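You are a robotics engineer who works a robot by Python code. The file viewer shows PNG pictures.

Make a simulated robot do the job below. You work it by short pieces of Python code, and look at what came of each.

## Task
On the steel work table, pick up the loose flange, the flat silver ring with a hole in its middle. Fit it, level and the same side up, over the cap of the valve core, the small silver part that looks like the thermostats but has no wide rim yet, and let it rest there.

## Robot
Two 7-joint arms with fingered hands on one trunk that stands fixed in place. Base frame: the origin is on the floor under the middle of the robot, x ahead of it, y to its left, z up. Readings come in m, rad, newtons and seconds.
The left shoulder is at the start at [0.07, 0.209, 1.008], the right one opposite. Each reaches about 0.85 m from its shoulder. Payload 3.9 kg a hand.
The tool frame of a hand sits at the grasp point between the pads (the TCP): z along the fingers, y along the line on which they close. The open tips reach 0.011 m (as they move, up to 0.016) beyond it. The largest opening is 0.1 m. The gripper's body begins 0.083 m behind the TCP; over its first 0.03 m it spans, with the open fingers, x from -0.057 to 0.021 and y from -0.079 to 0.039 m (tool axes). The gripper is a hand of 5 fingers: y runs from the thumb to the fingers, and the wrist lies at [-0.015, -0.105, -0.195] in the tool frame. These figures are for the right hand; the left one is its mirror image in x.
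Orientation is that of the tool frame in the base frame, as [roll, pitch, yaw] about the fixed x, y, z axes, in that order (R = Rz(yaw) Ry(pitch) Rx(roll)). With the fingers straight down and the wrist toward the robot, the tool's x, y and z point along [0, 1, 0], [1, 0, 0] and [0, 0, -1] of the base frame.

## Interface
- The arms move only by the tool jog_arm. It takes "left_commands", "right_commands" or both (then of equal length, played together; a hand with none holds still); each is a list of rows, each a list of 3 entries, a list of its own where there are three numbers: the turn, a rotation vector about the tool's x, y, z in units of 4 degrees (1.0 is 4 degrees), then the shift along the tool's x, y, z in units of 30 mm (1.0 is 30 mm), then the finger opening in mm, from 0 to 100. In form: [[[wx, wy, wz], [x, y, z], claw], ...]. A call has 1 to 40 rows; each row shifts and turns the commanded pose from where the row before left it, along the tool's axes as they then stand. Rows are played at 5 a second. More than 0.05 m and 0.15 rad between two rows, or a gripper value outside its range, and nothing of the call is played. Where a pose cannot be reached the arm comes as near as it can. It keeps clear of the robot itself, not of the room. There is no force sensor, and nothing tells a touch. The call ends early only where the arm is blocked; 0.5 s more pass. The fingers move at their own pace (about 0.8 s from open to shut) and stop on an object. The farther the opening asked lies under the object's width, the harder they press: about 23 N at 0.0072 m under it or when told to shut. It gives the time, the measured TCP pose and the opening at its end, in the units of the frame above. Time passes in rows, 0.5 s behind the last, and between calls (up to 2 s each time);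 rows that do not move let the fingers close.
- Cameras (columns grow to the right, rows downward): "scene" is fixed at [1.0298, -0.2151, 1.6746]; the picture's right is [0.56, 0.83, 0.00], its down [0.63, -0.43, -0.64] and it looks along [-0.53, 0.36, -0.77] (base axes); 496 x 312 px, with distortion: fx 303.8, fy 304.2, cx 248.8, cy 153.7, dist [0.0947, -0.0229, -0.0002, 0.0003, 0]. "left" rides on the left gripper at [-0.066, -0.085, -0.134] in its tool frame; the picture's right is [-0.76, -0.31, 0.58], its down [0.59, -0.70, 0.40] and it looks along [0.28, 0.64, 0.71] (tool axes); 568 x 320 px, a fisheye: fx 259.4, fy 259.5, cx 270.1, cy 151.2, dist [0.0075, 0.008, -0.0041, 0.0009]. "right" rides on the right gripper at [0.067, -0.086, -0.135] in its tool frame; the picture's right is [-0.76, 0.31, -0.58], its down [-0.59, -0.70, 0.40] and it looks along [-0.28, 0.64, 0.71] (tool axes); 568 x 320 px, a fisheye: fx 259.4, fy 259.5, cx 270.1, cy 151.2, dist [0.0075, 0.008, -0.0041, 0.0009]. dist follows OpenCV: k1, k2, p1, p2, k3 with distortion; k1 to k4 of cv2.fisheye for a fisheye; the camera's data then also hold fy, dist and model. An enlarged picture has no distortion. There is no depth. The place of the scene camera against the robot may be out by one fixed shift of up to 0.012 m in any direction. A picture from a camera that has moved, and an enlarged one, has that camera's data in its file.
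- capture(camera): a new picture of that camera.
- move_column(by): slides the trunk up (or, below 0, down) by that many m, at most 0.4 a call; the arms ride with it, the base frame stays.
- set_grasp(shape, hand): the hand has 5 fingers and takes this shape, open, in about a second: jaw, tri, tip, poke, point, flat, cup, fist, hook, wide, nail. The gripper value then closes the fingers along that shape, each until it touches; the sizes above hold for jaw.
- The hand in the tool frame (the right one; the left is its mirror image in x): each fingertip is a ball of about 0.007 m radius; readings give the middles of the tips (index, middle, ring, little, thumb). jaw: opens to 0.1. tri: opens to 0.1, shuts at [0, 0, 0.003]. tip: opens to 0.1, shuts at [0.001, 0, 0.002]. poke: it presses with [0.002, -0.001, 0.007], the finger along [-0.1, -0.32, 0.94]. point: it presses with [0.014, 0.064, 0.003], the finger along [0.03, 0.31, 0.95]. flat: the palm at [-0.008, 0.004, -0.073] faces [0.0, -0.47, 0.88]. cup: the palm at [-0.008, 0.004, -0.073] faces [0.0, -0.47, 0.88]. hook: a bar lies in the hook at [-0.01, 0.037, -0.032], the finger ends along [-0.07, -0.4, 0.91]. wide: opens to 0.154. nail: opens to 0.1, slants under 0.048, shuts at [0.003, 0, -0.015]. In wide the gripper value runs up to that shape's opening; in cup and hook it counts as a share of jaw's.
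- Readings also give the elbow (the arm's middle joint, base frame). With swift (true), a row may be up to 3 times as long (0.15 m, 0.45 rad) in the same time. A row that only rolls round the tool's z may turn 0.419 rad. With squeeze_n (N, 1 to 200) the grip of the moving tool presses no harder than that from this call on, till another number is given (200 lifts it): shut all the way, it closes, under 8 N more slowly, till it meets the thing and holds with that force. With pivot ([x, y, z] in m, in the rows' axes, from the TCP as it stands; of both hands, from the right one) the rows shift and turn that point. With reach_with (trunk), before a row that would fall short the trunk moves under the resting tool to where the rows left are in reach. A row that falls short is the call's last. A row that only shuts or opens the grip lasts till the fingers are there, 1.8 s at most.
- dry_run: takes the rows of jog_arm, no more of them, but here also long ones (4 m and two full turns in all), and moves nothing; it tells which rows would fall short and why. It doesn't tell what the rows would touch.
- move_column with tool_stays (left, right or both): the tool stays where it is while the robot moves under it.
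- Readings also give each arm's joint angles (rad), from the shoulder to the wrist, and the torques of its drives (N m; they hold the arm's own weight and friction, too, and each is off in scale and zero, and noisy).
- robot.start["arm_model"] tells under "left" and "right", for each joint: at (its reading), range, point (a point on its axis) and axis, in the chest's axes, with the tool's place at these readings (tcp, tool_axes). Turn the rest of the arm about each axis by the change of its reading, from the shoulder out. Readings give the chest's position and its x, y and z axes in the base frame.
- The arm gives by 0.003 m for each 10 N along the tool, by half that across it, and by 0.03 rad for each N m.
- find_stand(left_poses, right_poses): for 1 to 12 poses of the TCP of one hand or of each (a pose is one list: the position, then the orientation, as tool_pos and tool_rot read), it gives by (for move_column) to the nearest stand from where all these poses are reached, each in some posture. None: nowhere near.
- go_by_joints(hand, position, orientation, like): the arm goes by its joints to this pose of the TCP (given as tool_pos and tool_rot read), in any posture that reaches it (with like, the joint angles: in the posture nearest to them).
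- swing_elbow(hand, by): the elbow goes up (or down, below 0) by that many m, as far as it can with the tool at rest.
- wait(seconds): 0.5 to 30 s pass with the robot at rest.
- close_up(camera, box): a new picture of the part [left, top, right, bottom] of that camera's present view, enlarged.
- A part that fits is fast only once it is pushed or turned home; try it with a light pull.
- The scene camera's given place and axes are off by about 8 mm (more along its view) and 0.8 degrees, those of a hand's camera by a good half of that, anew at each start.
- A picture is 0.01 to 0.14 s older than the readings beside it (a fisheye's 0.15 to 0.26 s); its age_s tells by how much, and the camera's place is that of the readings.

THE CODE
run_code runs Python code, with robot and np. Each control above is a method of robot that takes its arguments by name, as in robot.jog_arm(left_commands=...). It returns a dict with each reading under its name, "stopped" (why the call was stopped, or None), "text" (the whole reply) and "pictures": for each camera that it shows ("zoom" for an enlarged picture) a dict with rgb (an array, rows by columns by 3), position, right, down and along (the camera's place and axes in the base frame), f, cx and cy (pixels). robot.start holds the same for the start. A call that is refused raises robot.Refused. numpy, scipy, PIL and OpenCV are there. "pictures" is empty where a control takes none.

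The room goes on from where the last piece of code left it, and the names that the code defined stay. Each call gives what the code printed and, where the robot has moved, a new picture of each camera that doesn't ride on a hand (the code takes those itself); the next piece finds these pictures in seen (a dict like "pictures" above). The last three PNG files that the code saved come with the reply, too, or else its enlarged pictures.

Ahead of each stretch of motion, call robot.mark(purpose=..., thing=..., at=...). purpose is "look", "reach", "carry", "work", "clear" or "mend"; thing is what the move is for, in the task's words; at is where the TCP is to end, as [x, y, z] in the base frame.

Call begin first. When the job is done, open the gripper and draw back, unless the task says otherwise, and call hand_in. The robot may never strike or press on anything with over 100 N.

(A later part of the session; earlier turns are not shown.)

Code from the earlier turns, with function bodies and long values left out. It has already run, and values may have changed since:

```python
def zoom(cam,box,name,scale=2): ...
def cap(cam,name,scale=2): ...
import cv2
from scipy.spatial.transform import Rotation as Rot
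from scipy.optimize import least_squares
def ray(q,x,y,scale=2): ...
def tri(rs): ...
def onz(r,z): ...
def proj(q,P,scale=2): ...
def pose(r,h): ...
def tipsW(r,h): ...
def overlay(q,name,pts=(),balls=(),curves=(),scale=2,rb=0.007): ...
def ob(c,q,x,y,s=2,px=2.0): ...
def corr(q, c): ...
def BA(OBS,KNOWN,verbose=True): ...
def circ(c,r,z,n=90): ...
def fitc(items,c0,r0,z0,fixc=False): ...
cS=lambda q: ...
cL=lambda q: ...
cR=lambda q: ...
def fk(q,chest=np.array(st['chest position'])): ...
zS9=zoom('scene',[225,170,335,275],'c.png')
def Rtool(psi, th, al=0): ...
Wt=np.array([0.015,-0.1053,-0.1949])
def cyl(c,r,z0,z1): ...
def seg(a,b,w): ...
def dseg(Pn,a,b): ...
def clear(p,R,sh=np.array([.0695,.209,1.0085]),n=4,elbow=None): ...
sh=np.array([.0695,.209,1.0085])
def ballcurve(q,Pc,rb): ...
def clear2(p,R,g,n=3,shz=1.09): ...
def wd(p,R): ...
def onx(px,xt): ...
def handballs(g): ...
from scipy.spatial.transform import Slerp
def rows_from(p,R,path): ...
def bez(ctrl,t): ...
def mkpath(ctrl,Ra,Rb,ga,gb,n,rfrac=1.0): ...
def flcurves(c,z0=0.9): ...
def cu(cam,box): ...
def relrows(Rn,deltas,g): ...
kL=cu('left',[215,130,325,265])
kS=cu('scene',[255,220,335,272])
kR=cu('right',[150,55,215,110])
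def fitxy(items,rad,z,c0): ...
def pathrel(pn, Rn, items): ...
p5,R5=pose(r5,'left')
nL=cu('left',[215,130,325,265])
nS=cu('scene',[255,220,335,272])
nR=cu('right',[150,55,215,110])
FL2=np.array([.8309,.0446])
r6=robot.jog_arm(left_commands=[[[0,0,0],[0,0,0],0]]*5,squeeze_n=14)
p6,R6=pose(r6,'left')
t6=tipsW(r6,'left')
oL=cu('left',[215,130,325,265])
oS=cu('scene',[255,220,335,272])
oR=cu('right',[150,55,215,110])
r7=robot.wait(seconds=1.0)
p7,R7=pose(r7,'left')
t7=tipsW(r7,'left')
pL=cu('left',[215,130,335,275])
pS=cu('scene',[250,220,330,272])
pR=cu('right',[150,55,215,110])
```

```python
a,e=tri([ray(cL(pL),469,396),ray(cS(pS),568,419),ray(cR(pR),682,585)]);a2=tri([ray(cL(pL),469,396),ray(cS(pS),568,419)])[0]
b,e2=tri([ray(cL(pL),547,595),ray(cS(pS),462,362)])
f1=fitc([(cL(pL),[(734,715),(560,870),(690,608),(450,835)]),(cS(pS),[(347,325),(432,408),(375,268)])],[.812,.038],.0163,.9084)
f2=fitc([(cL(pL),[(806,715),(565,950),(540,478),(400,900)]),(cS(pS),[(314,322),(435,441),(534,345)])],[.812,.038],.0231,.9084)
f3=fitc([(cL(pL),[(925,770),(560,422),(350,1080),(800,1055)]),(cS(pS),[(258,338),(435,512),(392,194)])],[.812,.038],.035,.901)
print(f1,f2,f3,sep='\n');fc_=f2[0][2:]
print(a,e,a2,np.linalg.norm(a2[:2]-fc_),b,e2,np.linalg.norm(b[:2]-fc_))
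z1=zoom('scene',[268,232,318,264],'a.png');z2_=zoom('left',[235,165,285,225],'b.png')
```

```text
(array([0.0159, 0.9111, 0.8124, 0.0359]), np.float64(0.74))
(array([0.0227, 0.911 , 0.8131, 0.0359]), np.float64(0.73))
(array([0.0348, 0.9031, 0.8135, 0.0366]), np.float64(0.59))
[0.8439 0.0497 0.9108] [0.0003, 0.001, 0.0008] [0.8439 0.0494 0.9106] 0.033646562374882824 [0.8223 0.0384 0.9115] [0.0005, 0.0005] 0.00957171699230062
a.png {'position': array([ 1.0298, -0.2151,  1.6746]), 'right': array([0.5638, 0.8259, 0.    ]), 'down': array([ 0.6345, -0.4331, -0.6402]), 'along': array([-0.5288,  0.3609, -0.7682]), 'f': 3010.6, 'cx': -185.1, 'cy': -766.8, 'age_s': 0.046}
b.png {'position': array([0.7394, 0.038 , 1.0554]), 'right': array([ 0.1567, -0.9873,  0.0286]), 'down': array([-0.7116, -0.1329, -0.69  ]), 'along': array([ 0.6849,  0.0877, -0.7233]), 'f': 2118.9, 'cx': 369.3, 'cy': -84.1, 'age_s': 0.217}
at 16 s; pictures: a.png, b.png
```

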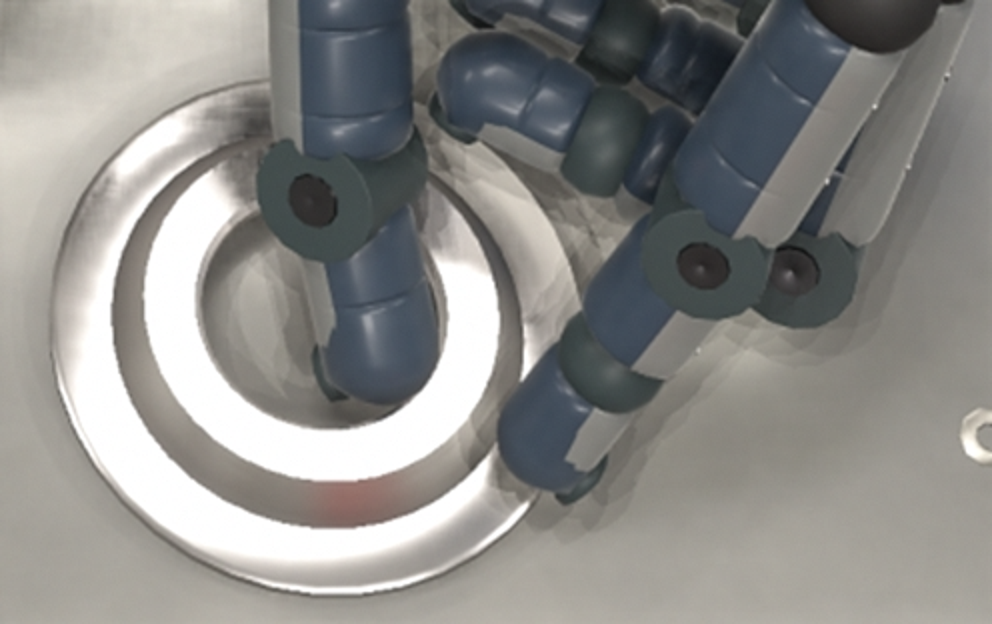

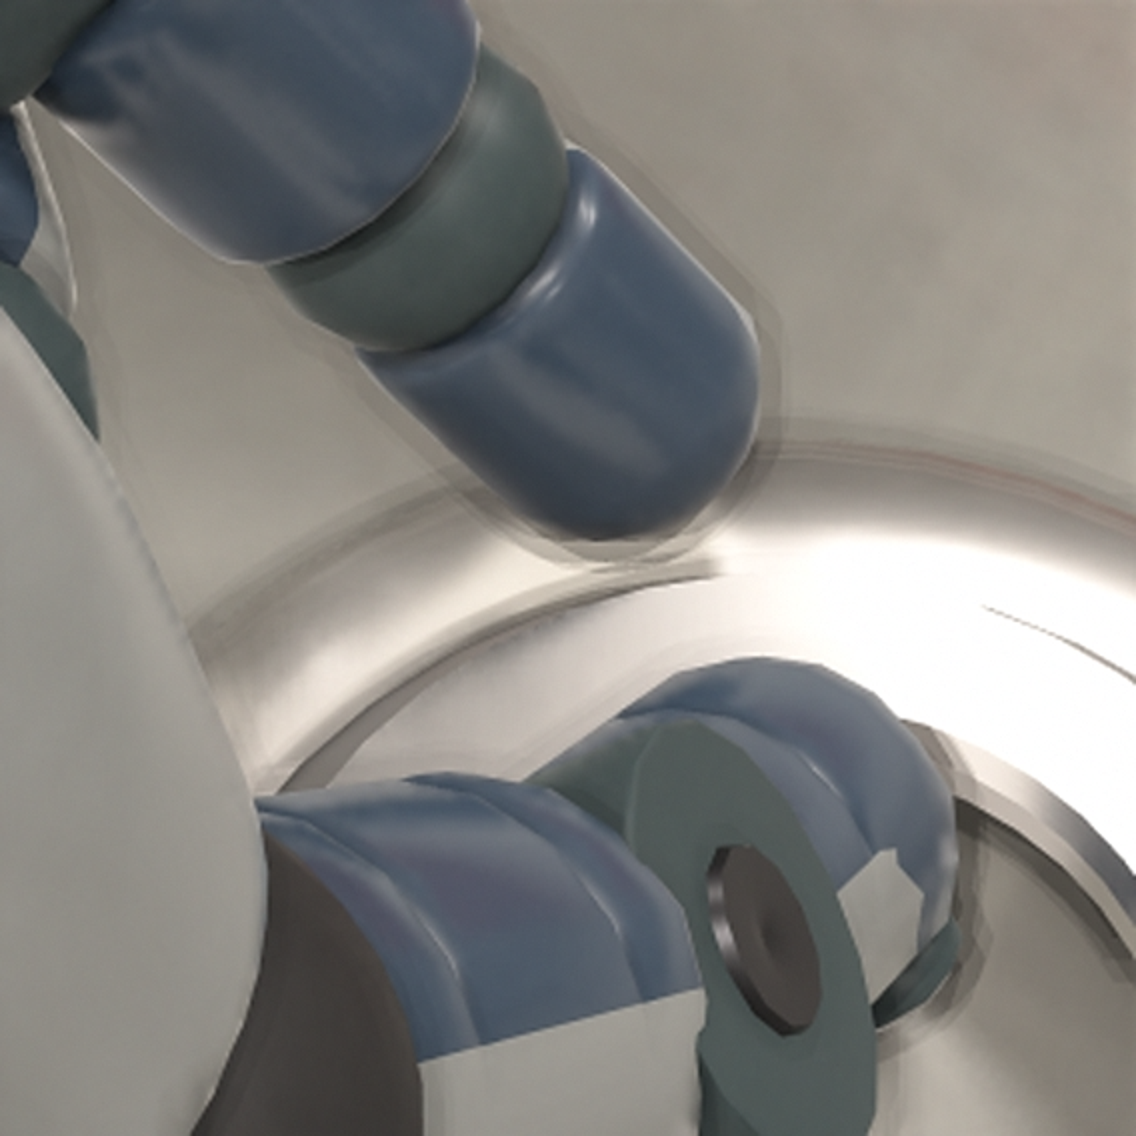

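```python
from scipy.ndimage import gaussian_filter,map_coordinates
PROF=[(.0162,.0084),(.0229,.0084),(.0267,.0025),(.0349,.0012)]
def flpose(x):
    return np.array(x[:3]),Rot.from_rotvec([x[3],x[4],0]).as_matrix()
def flc(x,n=90,prof=PROF):
    c,Rf=flpose(x);return [c+circ((0,0),r_,z_,n)@Rf.T for r_,z_ in prof]
def edgefit(views,x0,prof=PROF,searches=(10,6,3,2),sig=(1,1,1,1,1),thr=4):
    x=np.array(x0,float)
    G=[gaussian_filter(q['rgb'].astype(float).mean(2),0.8) for q in views]
    M=[]
    for q in views:
        a=q['rgb'].astype(float);m=((a[...,2]-a[...,0])>6)|((a[...,1]-a[...,0])>4)
        M.append(cv2.dilate(cv2.morphologyEx(m.astype(np.uint8),cv2.MORPH_OPEN,np.ones((3,3))),np.ones((9,9))))
    for S_ in searches:
        data=[]
        for q,g,m in zip(views,G,M):
            dd=[]
            for ci,Cv in enumerate(flc(x,121,prof)):
                uv=proj(q,Cv,1);T=np.gradient(uv,axis=0);N=np.c_[T[:,1],-T[:,0]];N/=np.linalg.norm(N,axis=1)[:,None]
                s=np.arange(-S_,S_+.01,.25)
                for i in range(120):
                    u=uv[i]
                    if not(S_+2<u[0]<g.shape[1]-S_-2 and S_+2<u[1]<g.shape[0]-S_-2) or m[int(u[1]),int(u[0])]:continue
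                    pts=u+s[:,None]*N[i];v=map_coordinates(g,[pts[:,1],pts[:,0]],order=1);d=np.abs(np.gradient(v,.25))*np.exp(-.5*(s/S_)**2)
                    j=d.argmax()
                    if d[j]>thr and 0<j<len(s)-1: dd.append((ci,i,*pts[j],*N[i]))
            data.append(np.array(dd))
        def res(x):
            Cs=np.array(flc(x,121,prof));out=[]
            for q,dd in zip(views,data):
                if len(dd)==0: continue
                uv=proj(q,Cs[dd[:,0].astype(int),dd[:,1].astype(int)],1);out.append(((uv-dd[:,2:4])*dd[:,4:6]).sum(1))
            return np.concatenate(out)
        s_=least_squares(res,x,loss='cauchy',f_scale=max(.6,S_/6),x_scale=[1e-3,1e-3,1e-3,.02,.02]);x=s_.x
    return x,np.median(np.abs(s_.fun)),[len(d) for d in data]
for nm,v,x0 in [('n L',[cL(nL)],[.8315,.0441,.902,0,0]),('n S',[cS(nS)],[.8309,.0446,.9,0,0]),('n LS',[cL(nL),cS(nS)],[.8315,.0441,.902,0,0]),('p L',[cL(pL)],[.813,.036,.902,0,0]),('p S',[cS(pS)],[.813,.036,.902,0,0]),('p LS',[cL(pL),cS(pS)],[.813,.036,.902,0,0]),('o S',[cS(oS)],[.813,.036,.902,0,0]),('o L',[cL(oL)],[.814,.036,.903,0,0])]:
    x,m,n_=edgefit(v,x0);print(nm,x[:3],np.degrees(x[3:]),round(m,2),n_)
    if nm=='p LS': xp=x
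overlay(cL(pL),'a.png',curves=flc(xp));overlay(cS(pS),'b.png',curves=flc(xp));overlay(cR(pR),'c.png',curves=flc(xp))
```

```text
n L [0.834  0.0447 0.8992] [ 0.2714 -0.8201] 0.34 [312]
n S [0.8319 0.0443 0.9012] [ 0.4586 -0.1334] 0.22 [404]
n LS [0.8321 0.0445 0.9016] [-0.1057  0.4026] 0.46 [274, 410]
p L [0.8149 0.037  0.8994] [ 0.5094 -0.5009] 0.48 [331]
p S [0.8123 0.0358 0.9012] [0.5519 0.326 ] 0.2 [337]
p LS [0.8126 0.0359 0.903 ] [4.0425 0.6835] 0.36 [182, 333]
o S [0.8148 0.0365 0.9019] [0.3215 0.1737] 0.23 [356]
o L [0.8169 0.0373 0.8977] [0.4606 0.0352] 0.49 [288]
at 16 s; pictures: a.png, b.png, c.png
```

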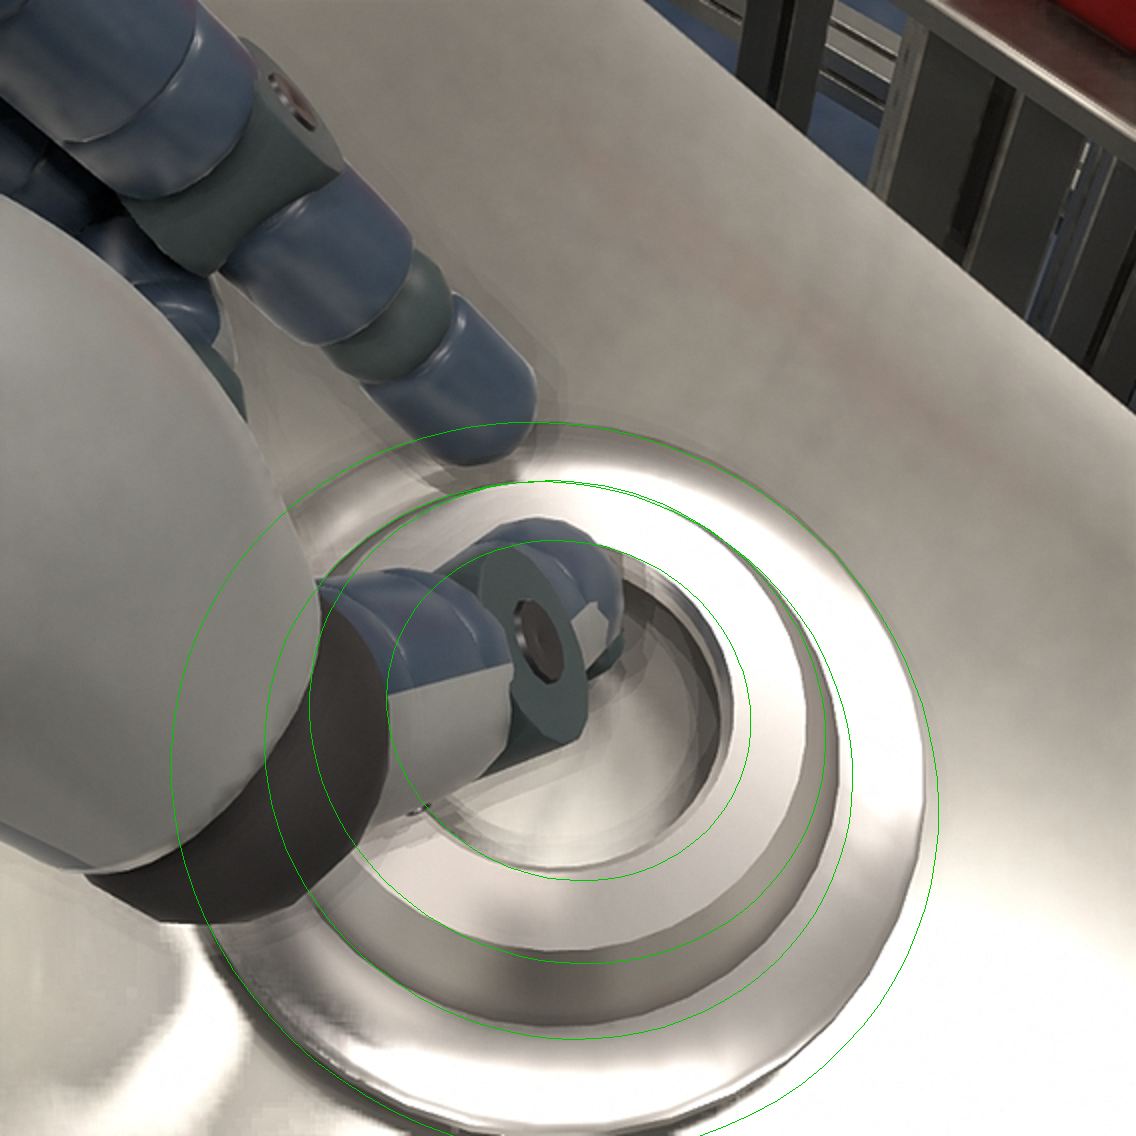

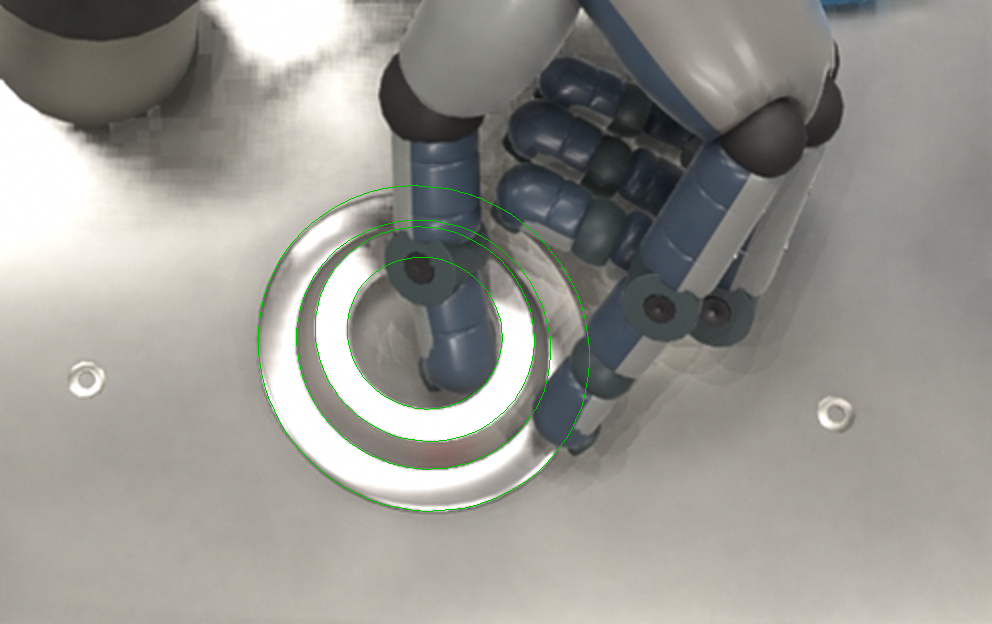

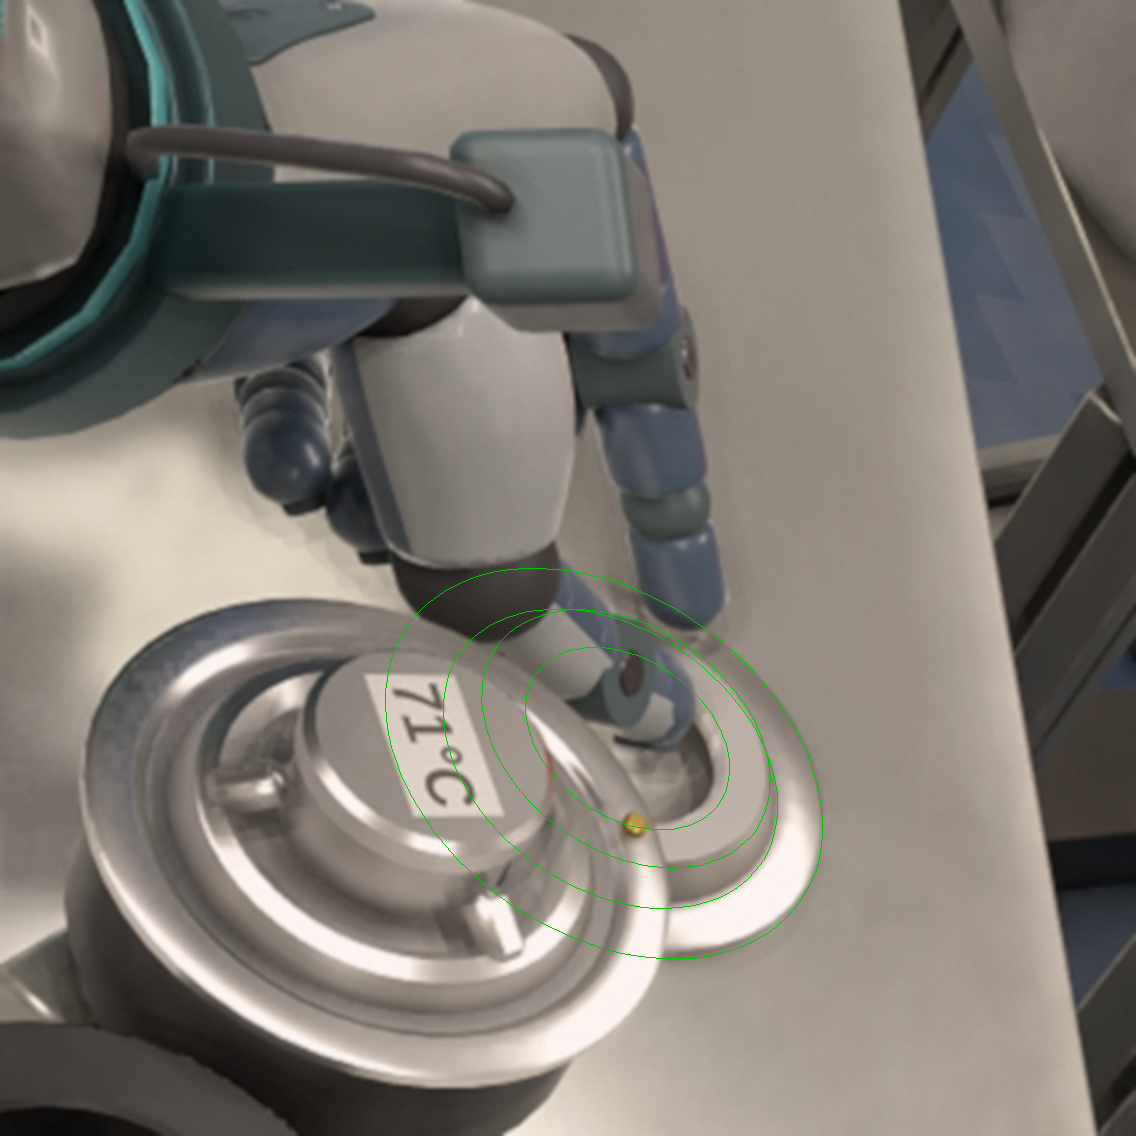

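```python
cab=np.array([onz(ray(cS(zS9),x,y),0.903) for x,y in [(503,208),(522,234),(550,256),(575,268),(600,278),(650,292),(700,298),(750,296),(800,282)]]);print(cab[:,:2])
def cabd(c): return min(dseg(np.array([[c[0],c[1],.903]]),a,b) for a,b in zip(cab[:-1],cab[1:]))
res=[]
for fx in np.arange(.765,.791,.005):
 for fy in np.arange(.065,.091,.005):
  cl=cabd((fx,fy))-.035
  if cl<.005: continue
  for th in (0,-5):
   best=None
   for psi in range(-25,15,3):
    R=Rtool(psi,th);pp=np.array([fx,fy,.91])-R@np.array([0,0,-.012])
    if wd(pp,R)<.617:
        c=[x for x in clear2(pp,R,.075,8,1.08) if x[2]!='cable']
        if best is None or c[0][0]>best[0]: best=(c[0][0],round(fx,3),round(fy,3),round(cl,3),th,psi,round(wd(pp,R),3),c[:3])
   if best:res.append(best)
res.sort(key=lambda x:-x[0])
for x in res[:20]:print([float(v) for v in x[:7]],x[7])
```

```text
[[0.7076 0.1084]
 [0.7236 0.1072]
 [0.7399 0.1109]
 [0.7512 0.1165]
 [0.7616 0.1228]
 [0.7799 0.1372]
 [0.795  0.1542]
 [0.807  0.1738]
 [0.8146 0.1977]]
[0.026, 0.78, 0.085, 0.007, -5.0, -10.0, 0.617] [(0.026, 'cam', '71'), (0.028, 'thenar', '71'), (0.037, 'palmI', '71')]
[0.024, 0.77, 0.08, 0.006, -5.0, -19.0, 0.614] [(0.024, 'thenar', '71'), (0.033, 'palmI', '71'), (0.036, 'cam', '71')]
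[0.024, 0.775, 0.08, 0.009, -5.0, -16.0, 0.617] [(0.024, 'thenar', '71'), (0.032, 'cam', '71'), (0.033, 'palmI', '71')]
[0.022, 0.78, 0.08, 0.011, -5.0, -7.0, 0.616] [(0.022, 'thenar', '71'), (0.022, 'cam', '71'), (0.031, 'palmI', '71')]
[0.02, 0.765, 0.075, 0.008, -5.0, -25.0, 0.616] [(0.02, 'thenar', '71'), (0.027, 'palmI', '71'), (0.04, 'cam', '71')]
[0.02, 0.77, 0.08, 0.006, 0.0, -25.0, 0.616] [(0.02, 'thenar', '71'), (0.027, 'palmI', '71'), (0.034, 'cam', '71')]
[0.019, 0.77, 0.075, 0.011, -5.0, -19.0, 0.615] [(0.019, 'thenar', '71'), (0.028, 'palmI', '71'), (0.035, 'cam', '71')]
[0.019, 0.775, 0.08, 0.009, 0.0, -19.0, 0.616] [(0.019, 'thenar', '71'), (0.027, 'palmI', '71'), (0.028, 'cam', '71')]
[0.019, 0.78, 0.085, 0.007, 0.0, -10.0, 0.616] [(0.019, 'cam', '71'), (0.021, 'thenar', '71'), (0.029, 'palmI', '71')]
[0.019, 0.785, 0.09, 0.005, -5.0, -1.0, 0.617] [(0.019, 'cam', '71'), (0.029, 'thenar', '71'), (0.033, 'stalk', '71')]
[0.018, 0.775, 0.075, 0.013, -5.0, -13.0, 0.615] [(0.018, 'thenar', '71'), (0.027, 'palmI', '71'), (0.028, 'cam', '71')]
[0.018, 0.785, 0.085, 0.009, -5.0, 2.0, 0.617] [(0.018, 'cam', '71'), (0.023, 'thenar', '71'), (0.031, 'palmI', '71')]
[0.017, 0.78, 0.075, 0.015, -5.0, -7.0, 0.616] [(0.017, 'thenar', '71'), (0.021, 'cam', '71'), (0.027, 'palmI', '71')]
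[0.017, 0.78, 0.08, 0.011, 0.0, -10.0, 0.617] [(0.017, 'thenar', '71'), (0.018, 'cam', '71'), (0.025, 'palmI', '71')]
[0.016, 0.765, 0.07, 0.013, -5.0, -25.0, 0.617] [(0.016, 'thenar', '71'), (0.023, 'palmI', '71'), (0.039, 'cam', '71')]
[0.016, 0.77, 0.075, 0.011, 0.0, -25.0, 0.616] [(0.016, 'thenar', '71'), (0.023, 'palmI', '71'), (0.033, 'cam', '71')]
[0.015, 0.77, 0.07, 0.015, -5.0, -19.0, 0.616] [(0.015, 'thenar', '71'), (0.024, 'palmI', '71'), (0.028, 'thumb', '71')]
[0.015, 0.775, 0.075, 0.013, 0.0, -19.0, 0.617] [(0.015, 'thenar', '71'), (0.023, 'palmI', '71'), (0.028, 'cam', '71')]
[0.014, 0.765, 0.075, 0.008, 0.0, -25.0, 0.611] [(0.014, 'thenar', '71'), (0.02, 'palmI', '71'), (0.035, 'cam', '71')]
[0.014, 0.775, 0.07, 0.017, -5.0, -13.0, 0.616] [(0.014, 'thenar', '71'), (0.023, 'palmI', '71'), (0.026, 'thumb', '71')]
at 16 s; pictures: none, as the robot has not moved
```

```python
thT=np.array([-.0005,-.023,.0025])
th0=p7+R7@thT
Rd=Rtool(15,-25,0.5);th1=np.array([.773,.0877,th0[2]+.0015])
sl=Slerp([0,1],Rot.from_matrix([R7,Rd]));path=[(p7+[0,0,.001],R7,30),(p7+[0,0,.0015],R7,30)]
n=11
for i in range(1,n+1):
    s=.5-.5*np.cos(np.pi*i/n);RR=sl(s).as_matrix();t=th0*(1-s)+th1*s;t[2]=th1[2]
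    path.append((t-RR@thT,RR,30))
pd=path[-1][0]
Rv=Rtool(-10,-3);pv=np.array([.775,.082,.932])
path+=[(pd+[.0005,-.001,.004],Rd,30),(pd+[.0005,-.001,.012],Rd,30)]
path+=mkpath([pd+[.0005,-.001,.012],pd+[-.004,-.001,.024],pv],Rd,Rv,30,30,8)
for pp,RR,g in path: print(pp,round(np.linalg.norm(pp+RR@Wt-sh),3),clear2(pp,RR,g/1000,3,1.0085))
print(clear2(pv,Rv,.1,5,1.0085))
pgn=np.array([.778,.0815,.897])
d=robot.dry_run(left_commands=rows_from(p7,R7,path+[(pgn,Rv,30)]));print(d['text'])
```

```text
[0.8324 0.0475 0.9135] 0.615 [(0.021, 'fore', 'clamp'), (0.023, 'ring', '71'), (0.03, 'palmL', 'cable')]
[0.8324 0.0475 0.914 ] 0.615 [(0.021, 'fore', 'clamp'), (0.023, 'ring', '71'), (0.03, 'palmL', 'cable')]
[0.8316 0.0485 0.914 ] 0.614 [(0.022, 'fore', 'clamp'), (0.024, 'ring', '71'), (0.03, 'palmL', 'cable')]
[0.8294 0.0513 0.9141] 0.614 [(0.023, 'fore', 'clamp'), (0.027, 'ring', '71'), (0.03, 'curl', 'cable')]
[0.826  0.0558 0.9142] 0.612 [(0.026, 'fore', 'clamp'), (0.027, 'curl', 'cable'), (0.031, 'palmL', 'cable')]
[0.8215 0.0615 0.9142] 0.611 [(0.024, 'curl', 'cable'), (0.029, 'fore', 'clamp'), (0.032, 'palmL', 'cable')]
[0.8164 0.068  0.9143] 0.609 [(0.019, 'curl', 'cable'), (0.033, 'fore', '87'), (0.034, 'fore', 'clamp')]
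[0.811  0.0748 0.9144] 0.608 [(0.016, 'curl', 'cable'), (0.034, 'fore', '87'), (0.036, 'palmL', 'cable')]
[0.8059 0.0812 0.9144] 0.607 [(0.014, 'curl', 'cable'), (0.033, 'thumb', 'cable'), (0.035, 'fore', '87')]
[0.8014 0.0869 0.9144] 0.606 [(0.015, 'curl', 'cable'), (0.026, 'thumb', 'cable'), (0.035, 'fore', '87')]
[0.7978 0.0913 0.9144] 0.605 [(0.016, 'curl', 'cable'), (0.021, 'thumb', 'cable'), (0.031, 'ttip', 'cable')]
[0.7956 0.0941 0.9144] 0.604 [(0.016, 'curl', 'cable'), (0.018, 'thumb', 'cable'), (0.027, 'ttip', 'cable')]
[0.7948 0.0951 0.9144] 0.604 [(0.015, 'curl', 'cable'), (0.017, 'thumb', 'cable'), (0.025, 'ttip', 'cable')]
[0.7953 0.0941 0.9184] 0.605 [(0.02, 'curl', 'cable'), (0.021, 'thumb', 'cable'), (0.027, 'ttip', 'cable')]
[0.7953 0.0941 0.9264] 0.606 [(0.026, 'thumb', 'cable'), (0.027, 'curl', 'cable'), (0.029, 'ttip', 'cable')]
[0.7949 0.0941 0.9272] 0.607 [(0.027, 'thumb', 'cable'), (0.028, 'ttip', 'cable'), (0.029, 'curl', 'cable')]
[0.7937 0.0938 0.9295] 0.611 [(0.028, 'ttip', 'cable'), (0.028, 'thumb', 'cable'), (0.033, 'curl', 'cable')]
[0.7915 0.093  0.932 ] 0.615 [(0.027, 'ttip', 'cable'), (0.029, 'thumb', 'cable'), (0.038, 'curl', 'cable')]
[0.788  0.0911 0.9338] 0.619 [(0.026, 'ttip', 'cable'), (0.031, 'thumb', 'cable'), (0.041, 'curl', 'blue')]
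[0.7837 0.0883 0.9342] 0.621 [(0.025, 'ttip', 'cable'), (0.031, 'thumb', 'cable'), (0.036, 'thenar', '71')]
[0.7794 0.0853 0.9335] 0.623 [(0.024, 'ttip', 'cable'), (0.031, 'thenar', '71'), (0.031, 'thumb', 'cable')]
[0.7762 0.0829 0.9325] 0.623 [(0.024, 'ttip', 'cable'), (0.026, 'thenar', '71'), (0.031, 'thumb', '71')]
[0.775 0.082 0.932] 0.623 [(0.024, 'ttip', 'cable'), (0.024, 'thenar', '71'), (0.03, 'thumb', '71')]
[(0.015, 'ttip', 'cable'), (0.022, 'thenar', '71'), (0.025, 'thumb', 'conn'), (0.027, 'thumb', '71'), (0.043, 'palmI', '71')]
every row is in reach
left fingertips at the last pose, as now bent (base frame): [[0.791, 0.077, 0.893], [0.768, 0.092, 0.928], [0.766, 0.109, 0.935], [0.768, 0.118, 0.943], [0.766, 0.082, 0.894]]
at 16 s; pictures: scene
```

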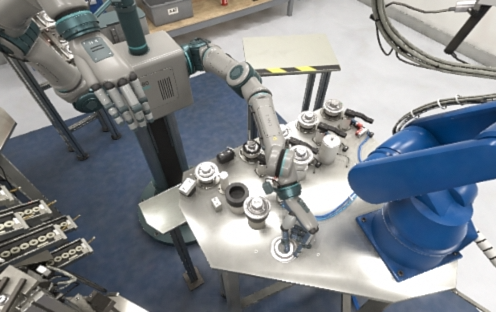

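```python
robot.mark(purpose='mend',thing='loose flange',at=[float(v) for v in pd])
r8=robot.jog_arm(left_commands=rows_from(p7,R7,path[:13]));print(r8['text'])
p8,R8=pose(r8,'left');t8=tipsW(r8,'left');print(p8-pd,t8)
qL=cu('left',[215,130,335,285]);qS=cu('scene',[250,200,330,252])
overlay(cL(qL),'a.png',balls=t8[[0,4]]);overlay(cS(qS),'b.png',balls=t8[[0,4]],curves=flcurves([.777,.08]))
```

```text
time: 19.6
left_tool_pos: [0.7953, 0.0934, 0.9128]
left_tool_rot: [3.126, 0.437, 1.83]
left_finger_gap: 0.0268
left_shape: tip
left_fingertips: [[0.0003, 0.0223, 0.0042], [0.008, -0.0113, -0.0326], [0.0238, -0.0169, -0.0411], [0.0332, -0.016, -0.0494], [-0.0005, -0.0221, 0.0032]]
left_joint angles: [1.883, 0.278, 1.084, 0.752, -0.993, -0.901, 1.107]
left_joint torques: [23.84, -0.09, 4.42, -4.77, -0.17, 0.3, -0.06]
left_elbow: [0.348, 0.2616, 1.0819]
right_tool_pos: [0.5157, -0.1478, 1.2576]
right_tool_rot: [3.141, 0.0, 1.714]
right_finger_gap: 0.1
right_shape: jaw
right_fingertips: [[0.0064, 0.0559, -0.0005], [-0.0116, 0.0565, 0.0032], [-0.0285, 0.0565, 0.0001], [-0.0427, 0.0533, -0.0211], [0.0, -0.0582, 0.0021]]
right_joint angles: [2.951, 0.33, 0.651, 1.107, -0.079, -1.702, 0.771]
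right_joint torques: [9.2, -1.11, 3.49, -6.36, -0.08, 0.4, 0.09]
right_elbow: [0.1452, -0.2838, 1.2756]
left joints allow a turn about the tool's z of: [0.698, -0.349]
trunk travel left (down, up): [-0.65, 0.19]
chest position: [-0.0007, -0.0008, 1.0055]
chest axes: [[1.0, 0.0, 0.0002], [0.0, 1.0, 0.0001], [-0.0002, -0.0001, 1.0]]
[ 0.0005 -0.0017 -0.0016] [[0.8173 0.0978 0.9092]
 [0.7785 0.1106 0.9388]
 [0.7684 0.1265 0.9397]
 [0.7661 0.1383 0.9433]
 [0.7745 0.0859 0.9098]]
at 20 s; pictures: scene, a.png, b.png
```

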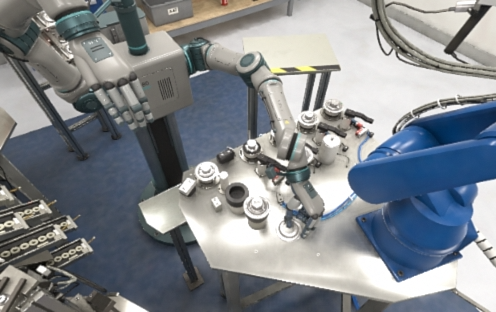

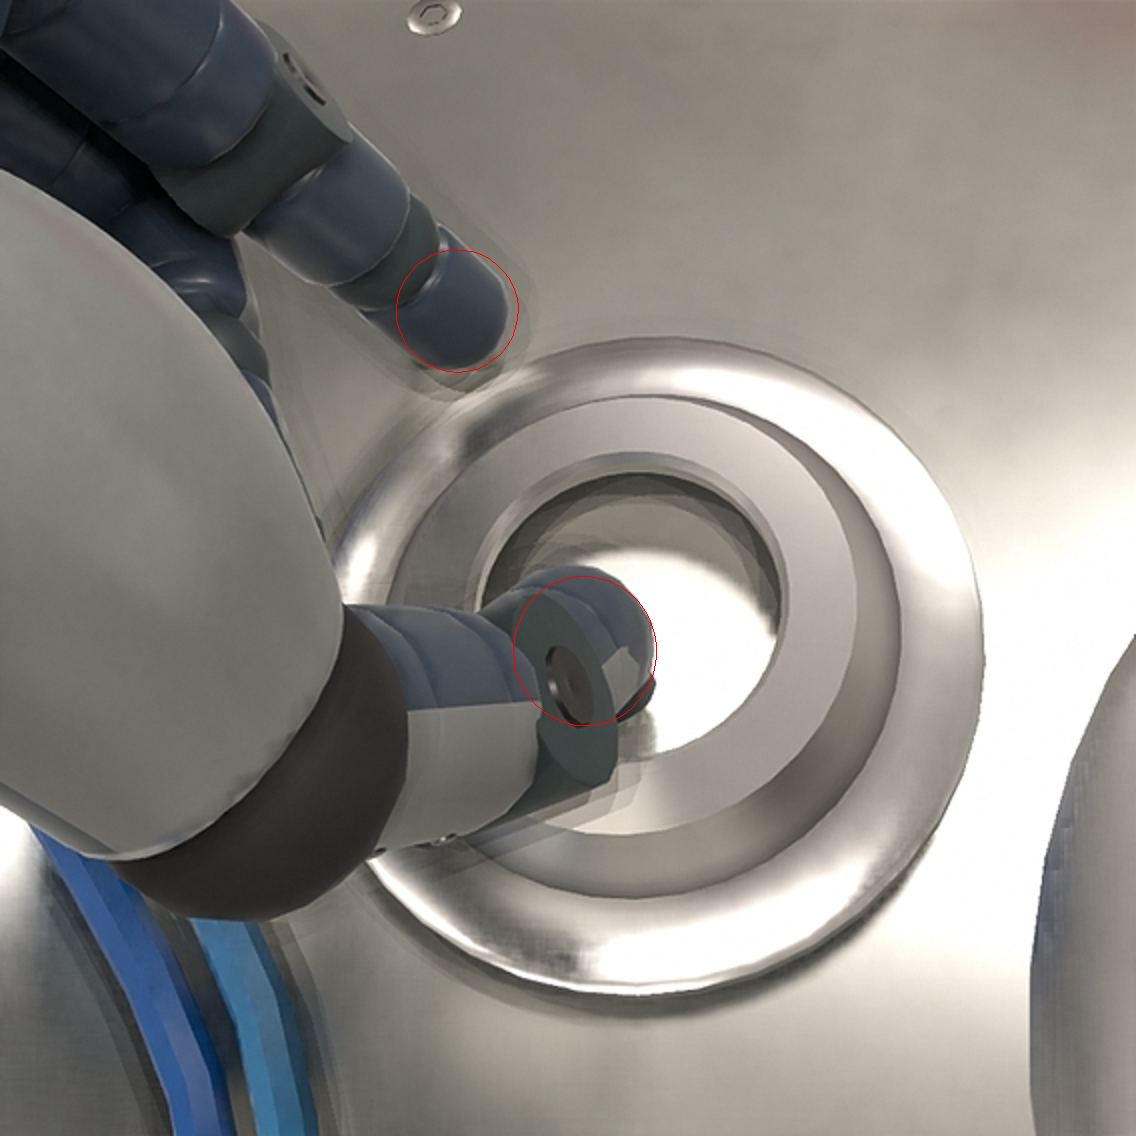

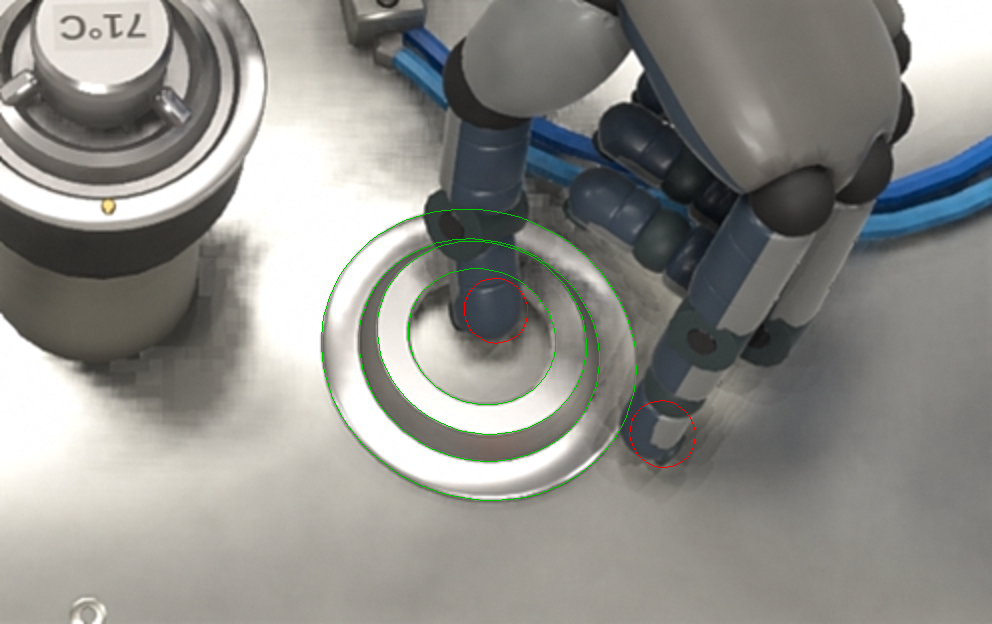

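```python
pv=np.array([.775,.082,.934])
path=[(p8+[.0005,-.001,.005],R8,30),(p8+[.0005,-.001,.014],R8,30)]
path+=mkpath([p8+[.0005,-.001,.014],p8+[-.004,-.001,.026],pv],R8,Rv,30,76,8)
robot.mark(purpose='mend',thing='loose flange',at=[.778,.0815,.9])
r9=robot.jog_arm(left_commands=rows_from(p8,R8,path));print(r9['stopped'],r9['left_tool_pos'],r9['left_fingertips'])
r9=robot.set_grasp(shape='nail',hand='left');print(r9['text'])
p9,R9=pose(r9,'left');t9=tipsW(r9,'left');print(p9-pv,Rot.from_matrix(R9@Rv.T).as_rotvec(),t9)
sL=cu('left',[205,120,345,310]);sS=cu('scene',[245,185,330,250])
overlay(cL(sL),'a.png',balls=t9[[0,4]],curves=flcurves([.777,.08]));overlay(cS(sS),'b.png',balls=t9[[0,4]],curves=flcurves([.777,.08]),scale=3)
```

```text
None [0.7745, 0.0833, 0.9353] [[0.0001, 0.045, 0.0017], [0.008, -0.0113, -0.0326], [0.0238, -0.0169, -0.0411], [0.0332, -0.016, -0.0494], [-0.0008, -0.0459, 0.0039]]
time: 23.1
left_tool_pos: [0.7745, 0.0832, 0.9351]
left_tool_rot: [-3.133, 0.05, 1.395]
left_finger_gap: 0.0992
left_shape: nail
left_fingertips: [[-0.001, 0.0547, 0.0006], [0.008, -0.0113, -0.0326], [0.0238, -0.0169, -0.0411], [0.0332, -0.016, -0.0494], [0.0003, -0.0581, 0.0032]]
left_joint angles: [1.85, 0.072, 1.199, 0.41, -0.845, -1.237, 0.504]
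left_joint torques: [25.63, 0.63, 3.0, -4.13, -0.08, 0.45, 0.02]
left_elbow: [0.3505, 0.1998, 1.0773]
right_tool_pos: [0.5157, -0.1473, 1.2587]
right_tool_rot: [3.141, 0.0, 1.714]
right_finger_gap: 0.1
right_shape: jaw
right_fingertips: [[0.0064, 0.0559, -0.0005], [-0.0116, 0.0565, 0.0032], [-0.0285, 0.0565, 0.0001], [-0.0427, 0.0533, -0.0211], [0.0, -0.0582, 0.0021]]
right_joint angles: [2.951, 0.33, 0.651, 1.107, -0.077, -1.702, 0.771]
right_joint torques: [9.18, -0.95, 3.31, -6.63, -0.08, 0.38, 0.12]
right_elbow: [0.1452, -0.2838, 1.2756]
trunk travel left (down, up): [-0.65, 0.19]
chest position: [-0.0005, -0.0007, 1.0055]
chest axes: [[1.0, 0.0, 0.0], [0.0, 1.0, 0.0], [0.0, 0.0, 1.0]]
[-0.0005  0.0012  0.0011] [ 0.0038  0.008  -0.0017] [[0.8282 0.0726 0.9341]
 [0.7653 0.0946 0.9674]
 [0.7627 0.1115 0.9751]
 [0.7654 0.121  0.9829]
 [0.7173 0.0935 0.9324]]
at 23 s; pictures: scene, a.png, b.png
```

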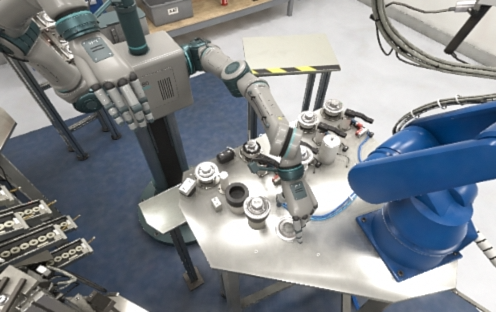

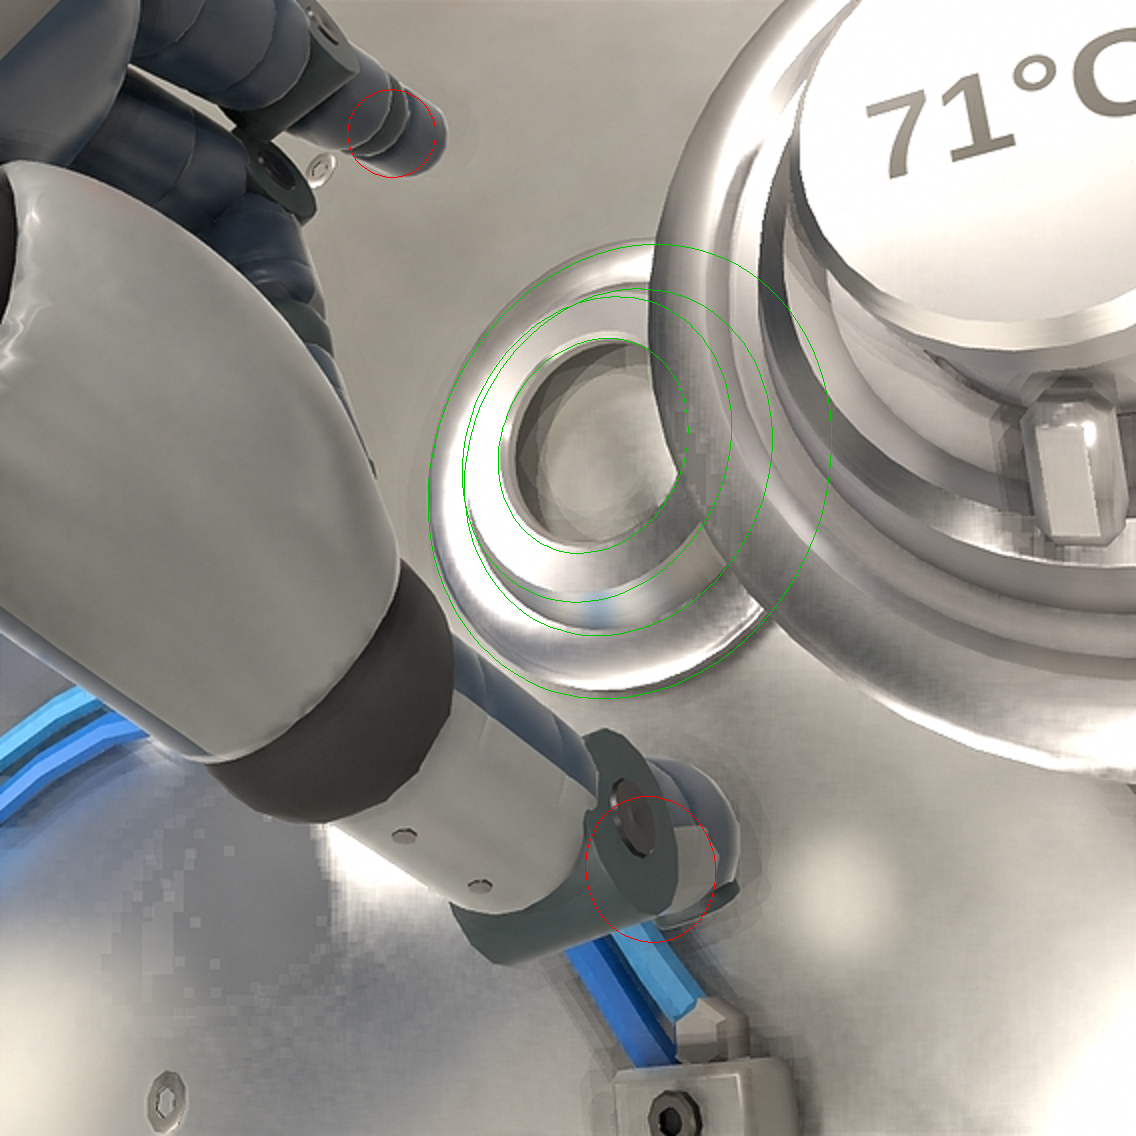

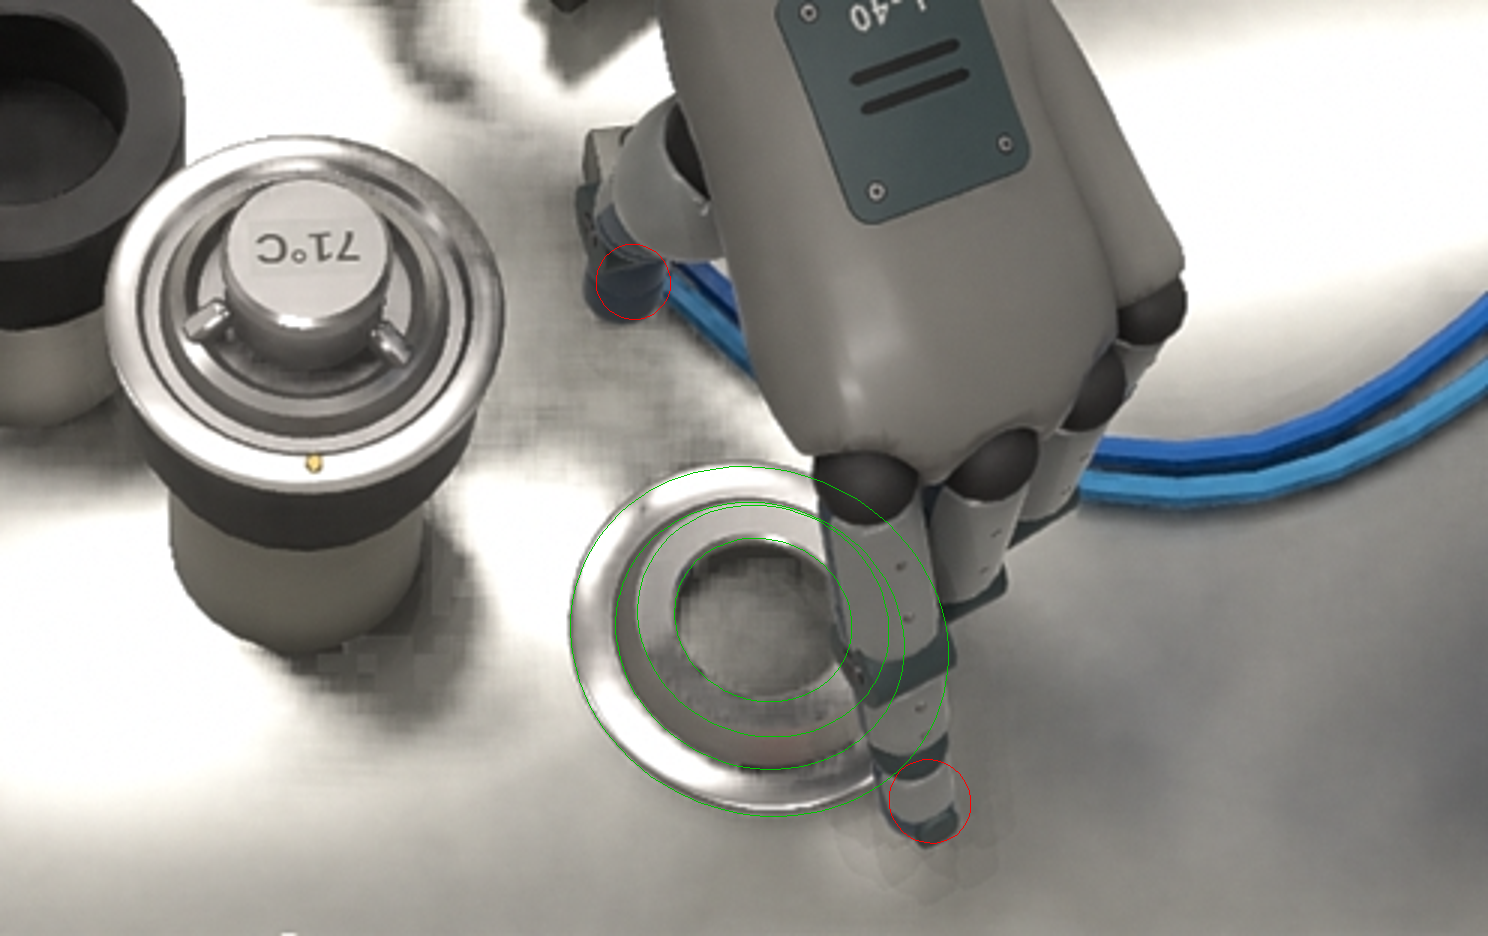

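```python
r10=robot.jog_arm(left_commands=relrows(R9,[[.001,-.0003,-.002],[.001,-.0004,-.004],[.001,-.0003,-.004],[0,0,-.002]],[80,66,66,66]),squeeze_n=200);print(r10['text'])
p10,R10=pose(r10,'left');t10=tipsW(r10,'left');print(t10)
sL=cu('left',[205,130,335,300]);sS=cu('scene',[260,200,325,250]);sR=cu('right',[125,60,195,125])
overlay(cL(sL),'a.png',balls=t10[[0,4]],curves=flcurves([.777,.08]));overlay(cS(sS),'b.png',balls=t10[[0,4]],scale=3);overlay(cR(sR),'c.png',balls=t10[[0,4]])
```

```text
time: 24.3
left_tool_pos: [0.7781, 0.0808, 0.9207]
left_tool_rot: [-3.136, 0.053, 1.395]
left_finger_gap: 0.0699
left_shape: nail
left_fingertips: [[0.0001, 0.0353, 0.0004], [0.0089, -0.0118, -0.0332], [0.0238, -0.0169, -0.0411], [0.0332, -0.016, -0.0494], [-0.0003, -0.0366, 0.0016]]
left_joint angles: [1.824, 0.054, 1.192, 0.38, -0.845, -1.216, 0.485]
left_joint torques: [25.67, 0.54, 2.87, -4.19, -0.08, 0.48, 0.01]
left_elbow: [0.353, 0.198, 1.0683]
right_tool_pos: [0.5157, -0.1474, 1.2587]
right_tool_rot: [3.141, 0.0, 1.714]
right_finger_gap: 0.1
right_shape: jaw
right_fingertips: [[0.0064, 0.0559, -0.0005], [-0.0116, 0.0565, 0.0032], [-0.0285, 0.0565, 0.0001], [-0.0427, 0.0533, -0.0211], [0.0, -0.0582, 0.0021]]
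right_joint angles: [2.951, 0.33, 0.651, 1.107, -0.077, -1.702, 0.771]
right_joint torques: [9.37, -1.21, 3.36, -6.36, -0.05, 0.42, 0.14]
right_elbow: [0.1452, -0.2838, 1.2756]
left joints allow a turn about the tool's z of: [0.0, -0.349]
trunk travel left (down, up): [-0.65, 0.19]
chest position: [-0.0005, -0.0008, 1.0055]
chest axes: [[1.0, 0.0, 0.0], [0.0, 1.0, 0.0001], [0.0, -0.0001, 1.0]]
[[0.8129 0.0747 0.9201]
 [0.7685 0.0933 0.9534]
 [0.7662 0.1093 0.9606]
 [0.7689 0.1188 0.9684]
 [0.742  0.0868 0.9193]]
at 24 s; pictures: scene, a.png, b.png, c.png
```

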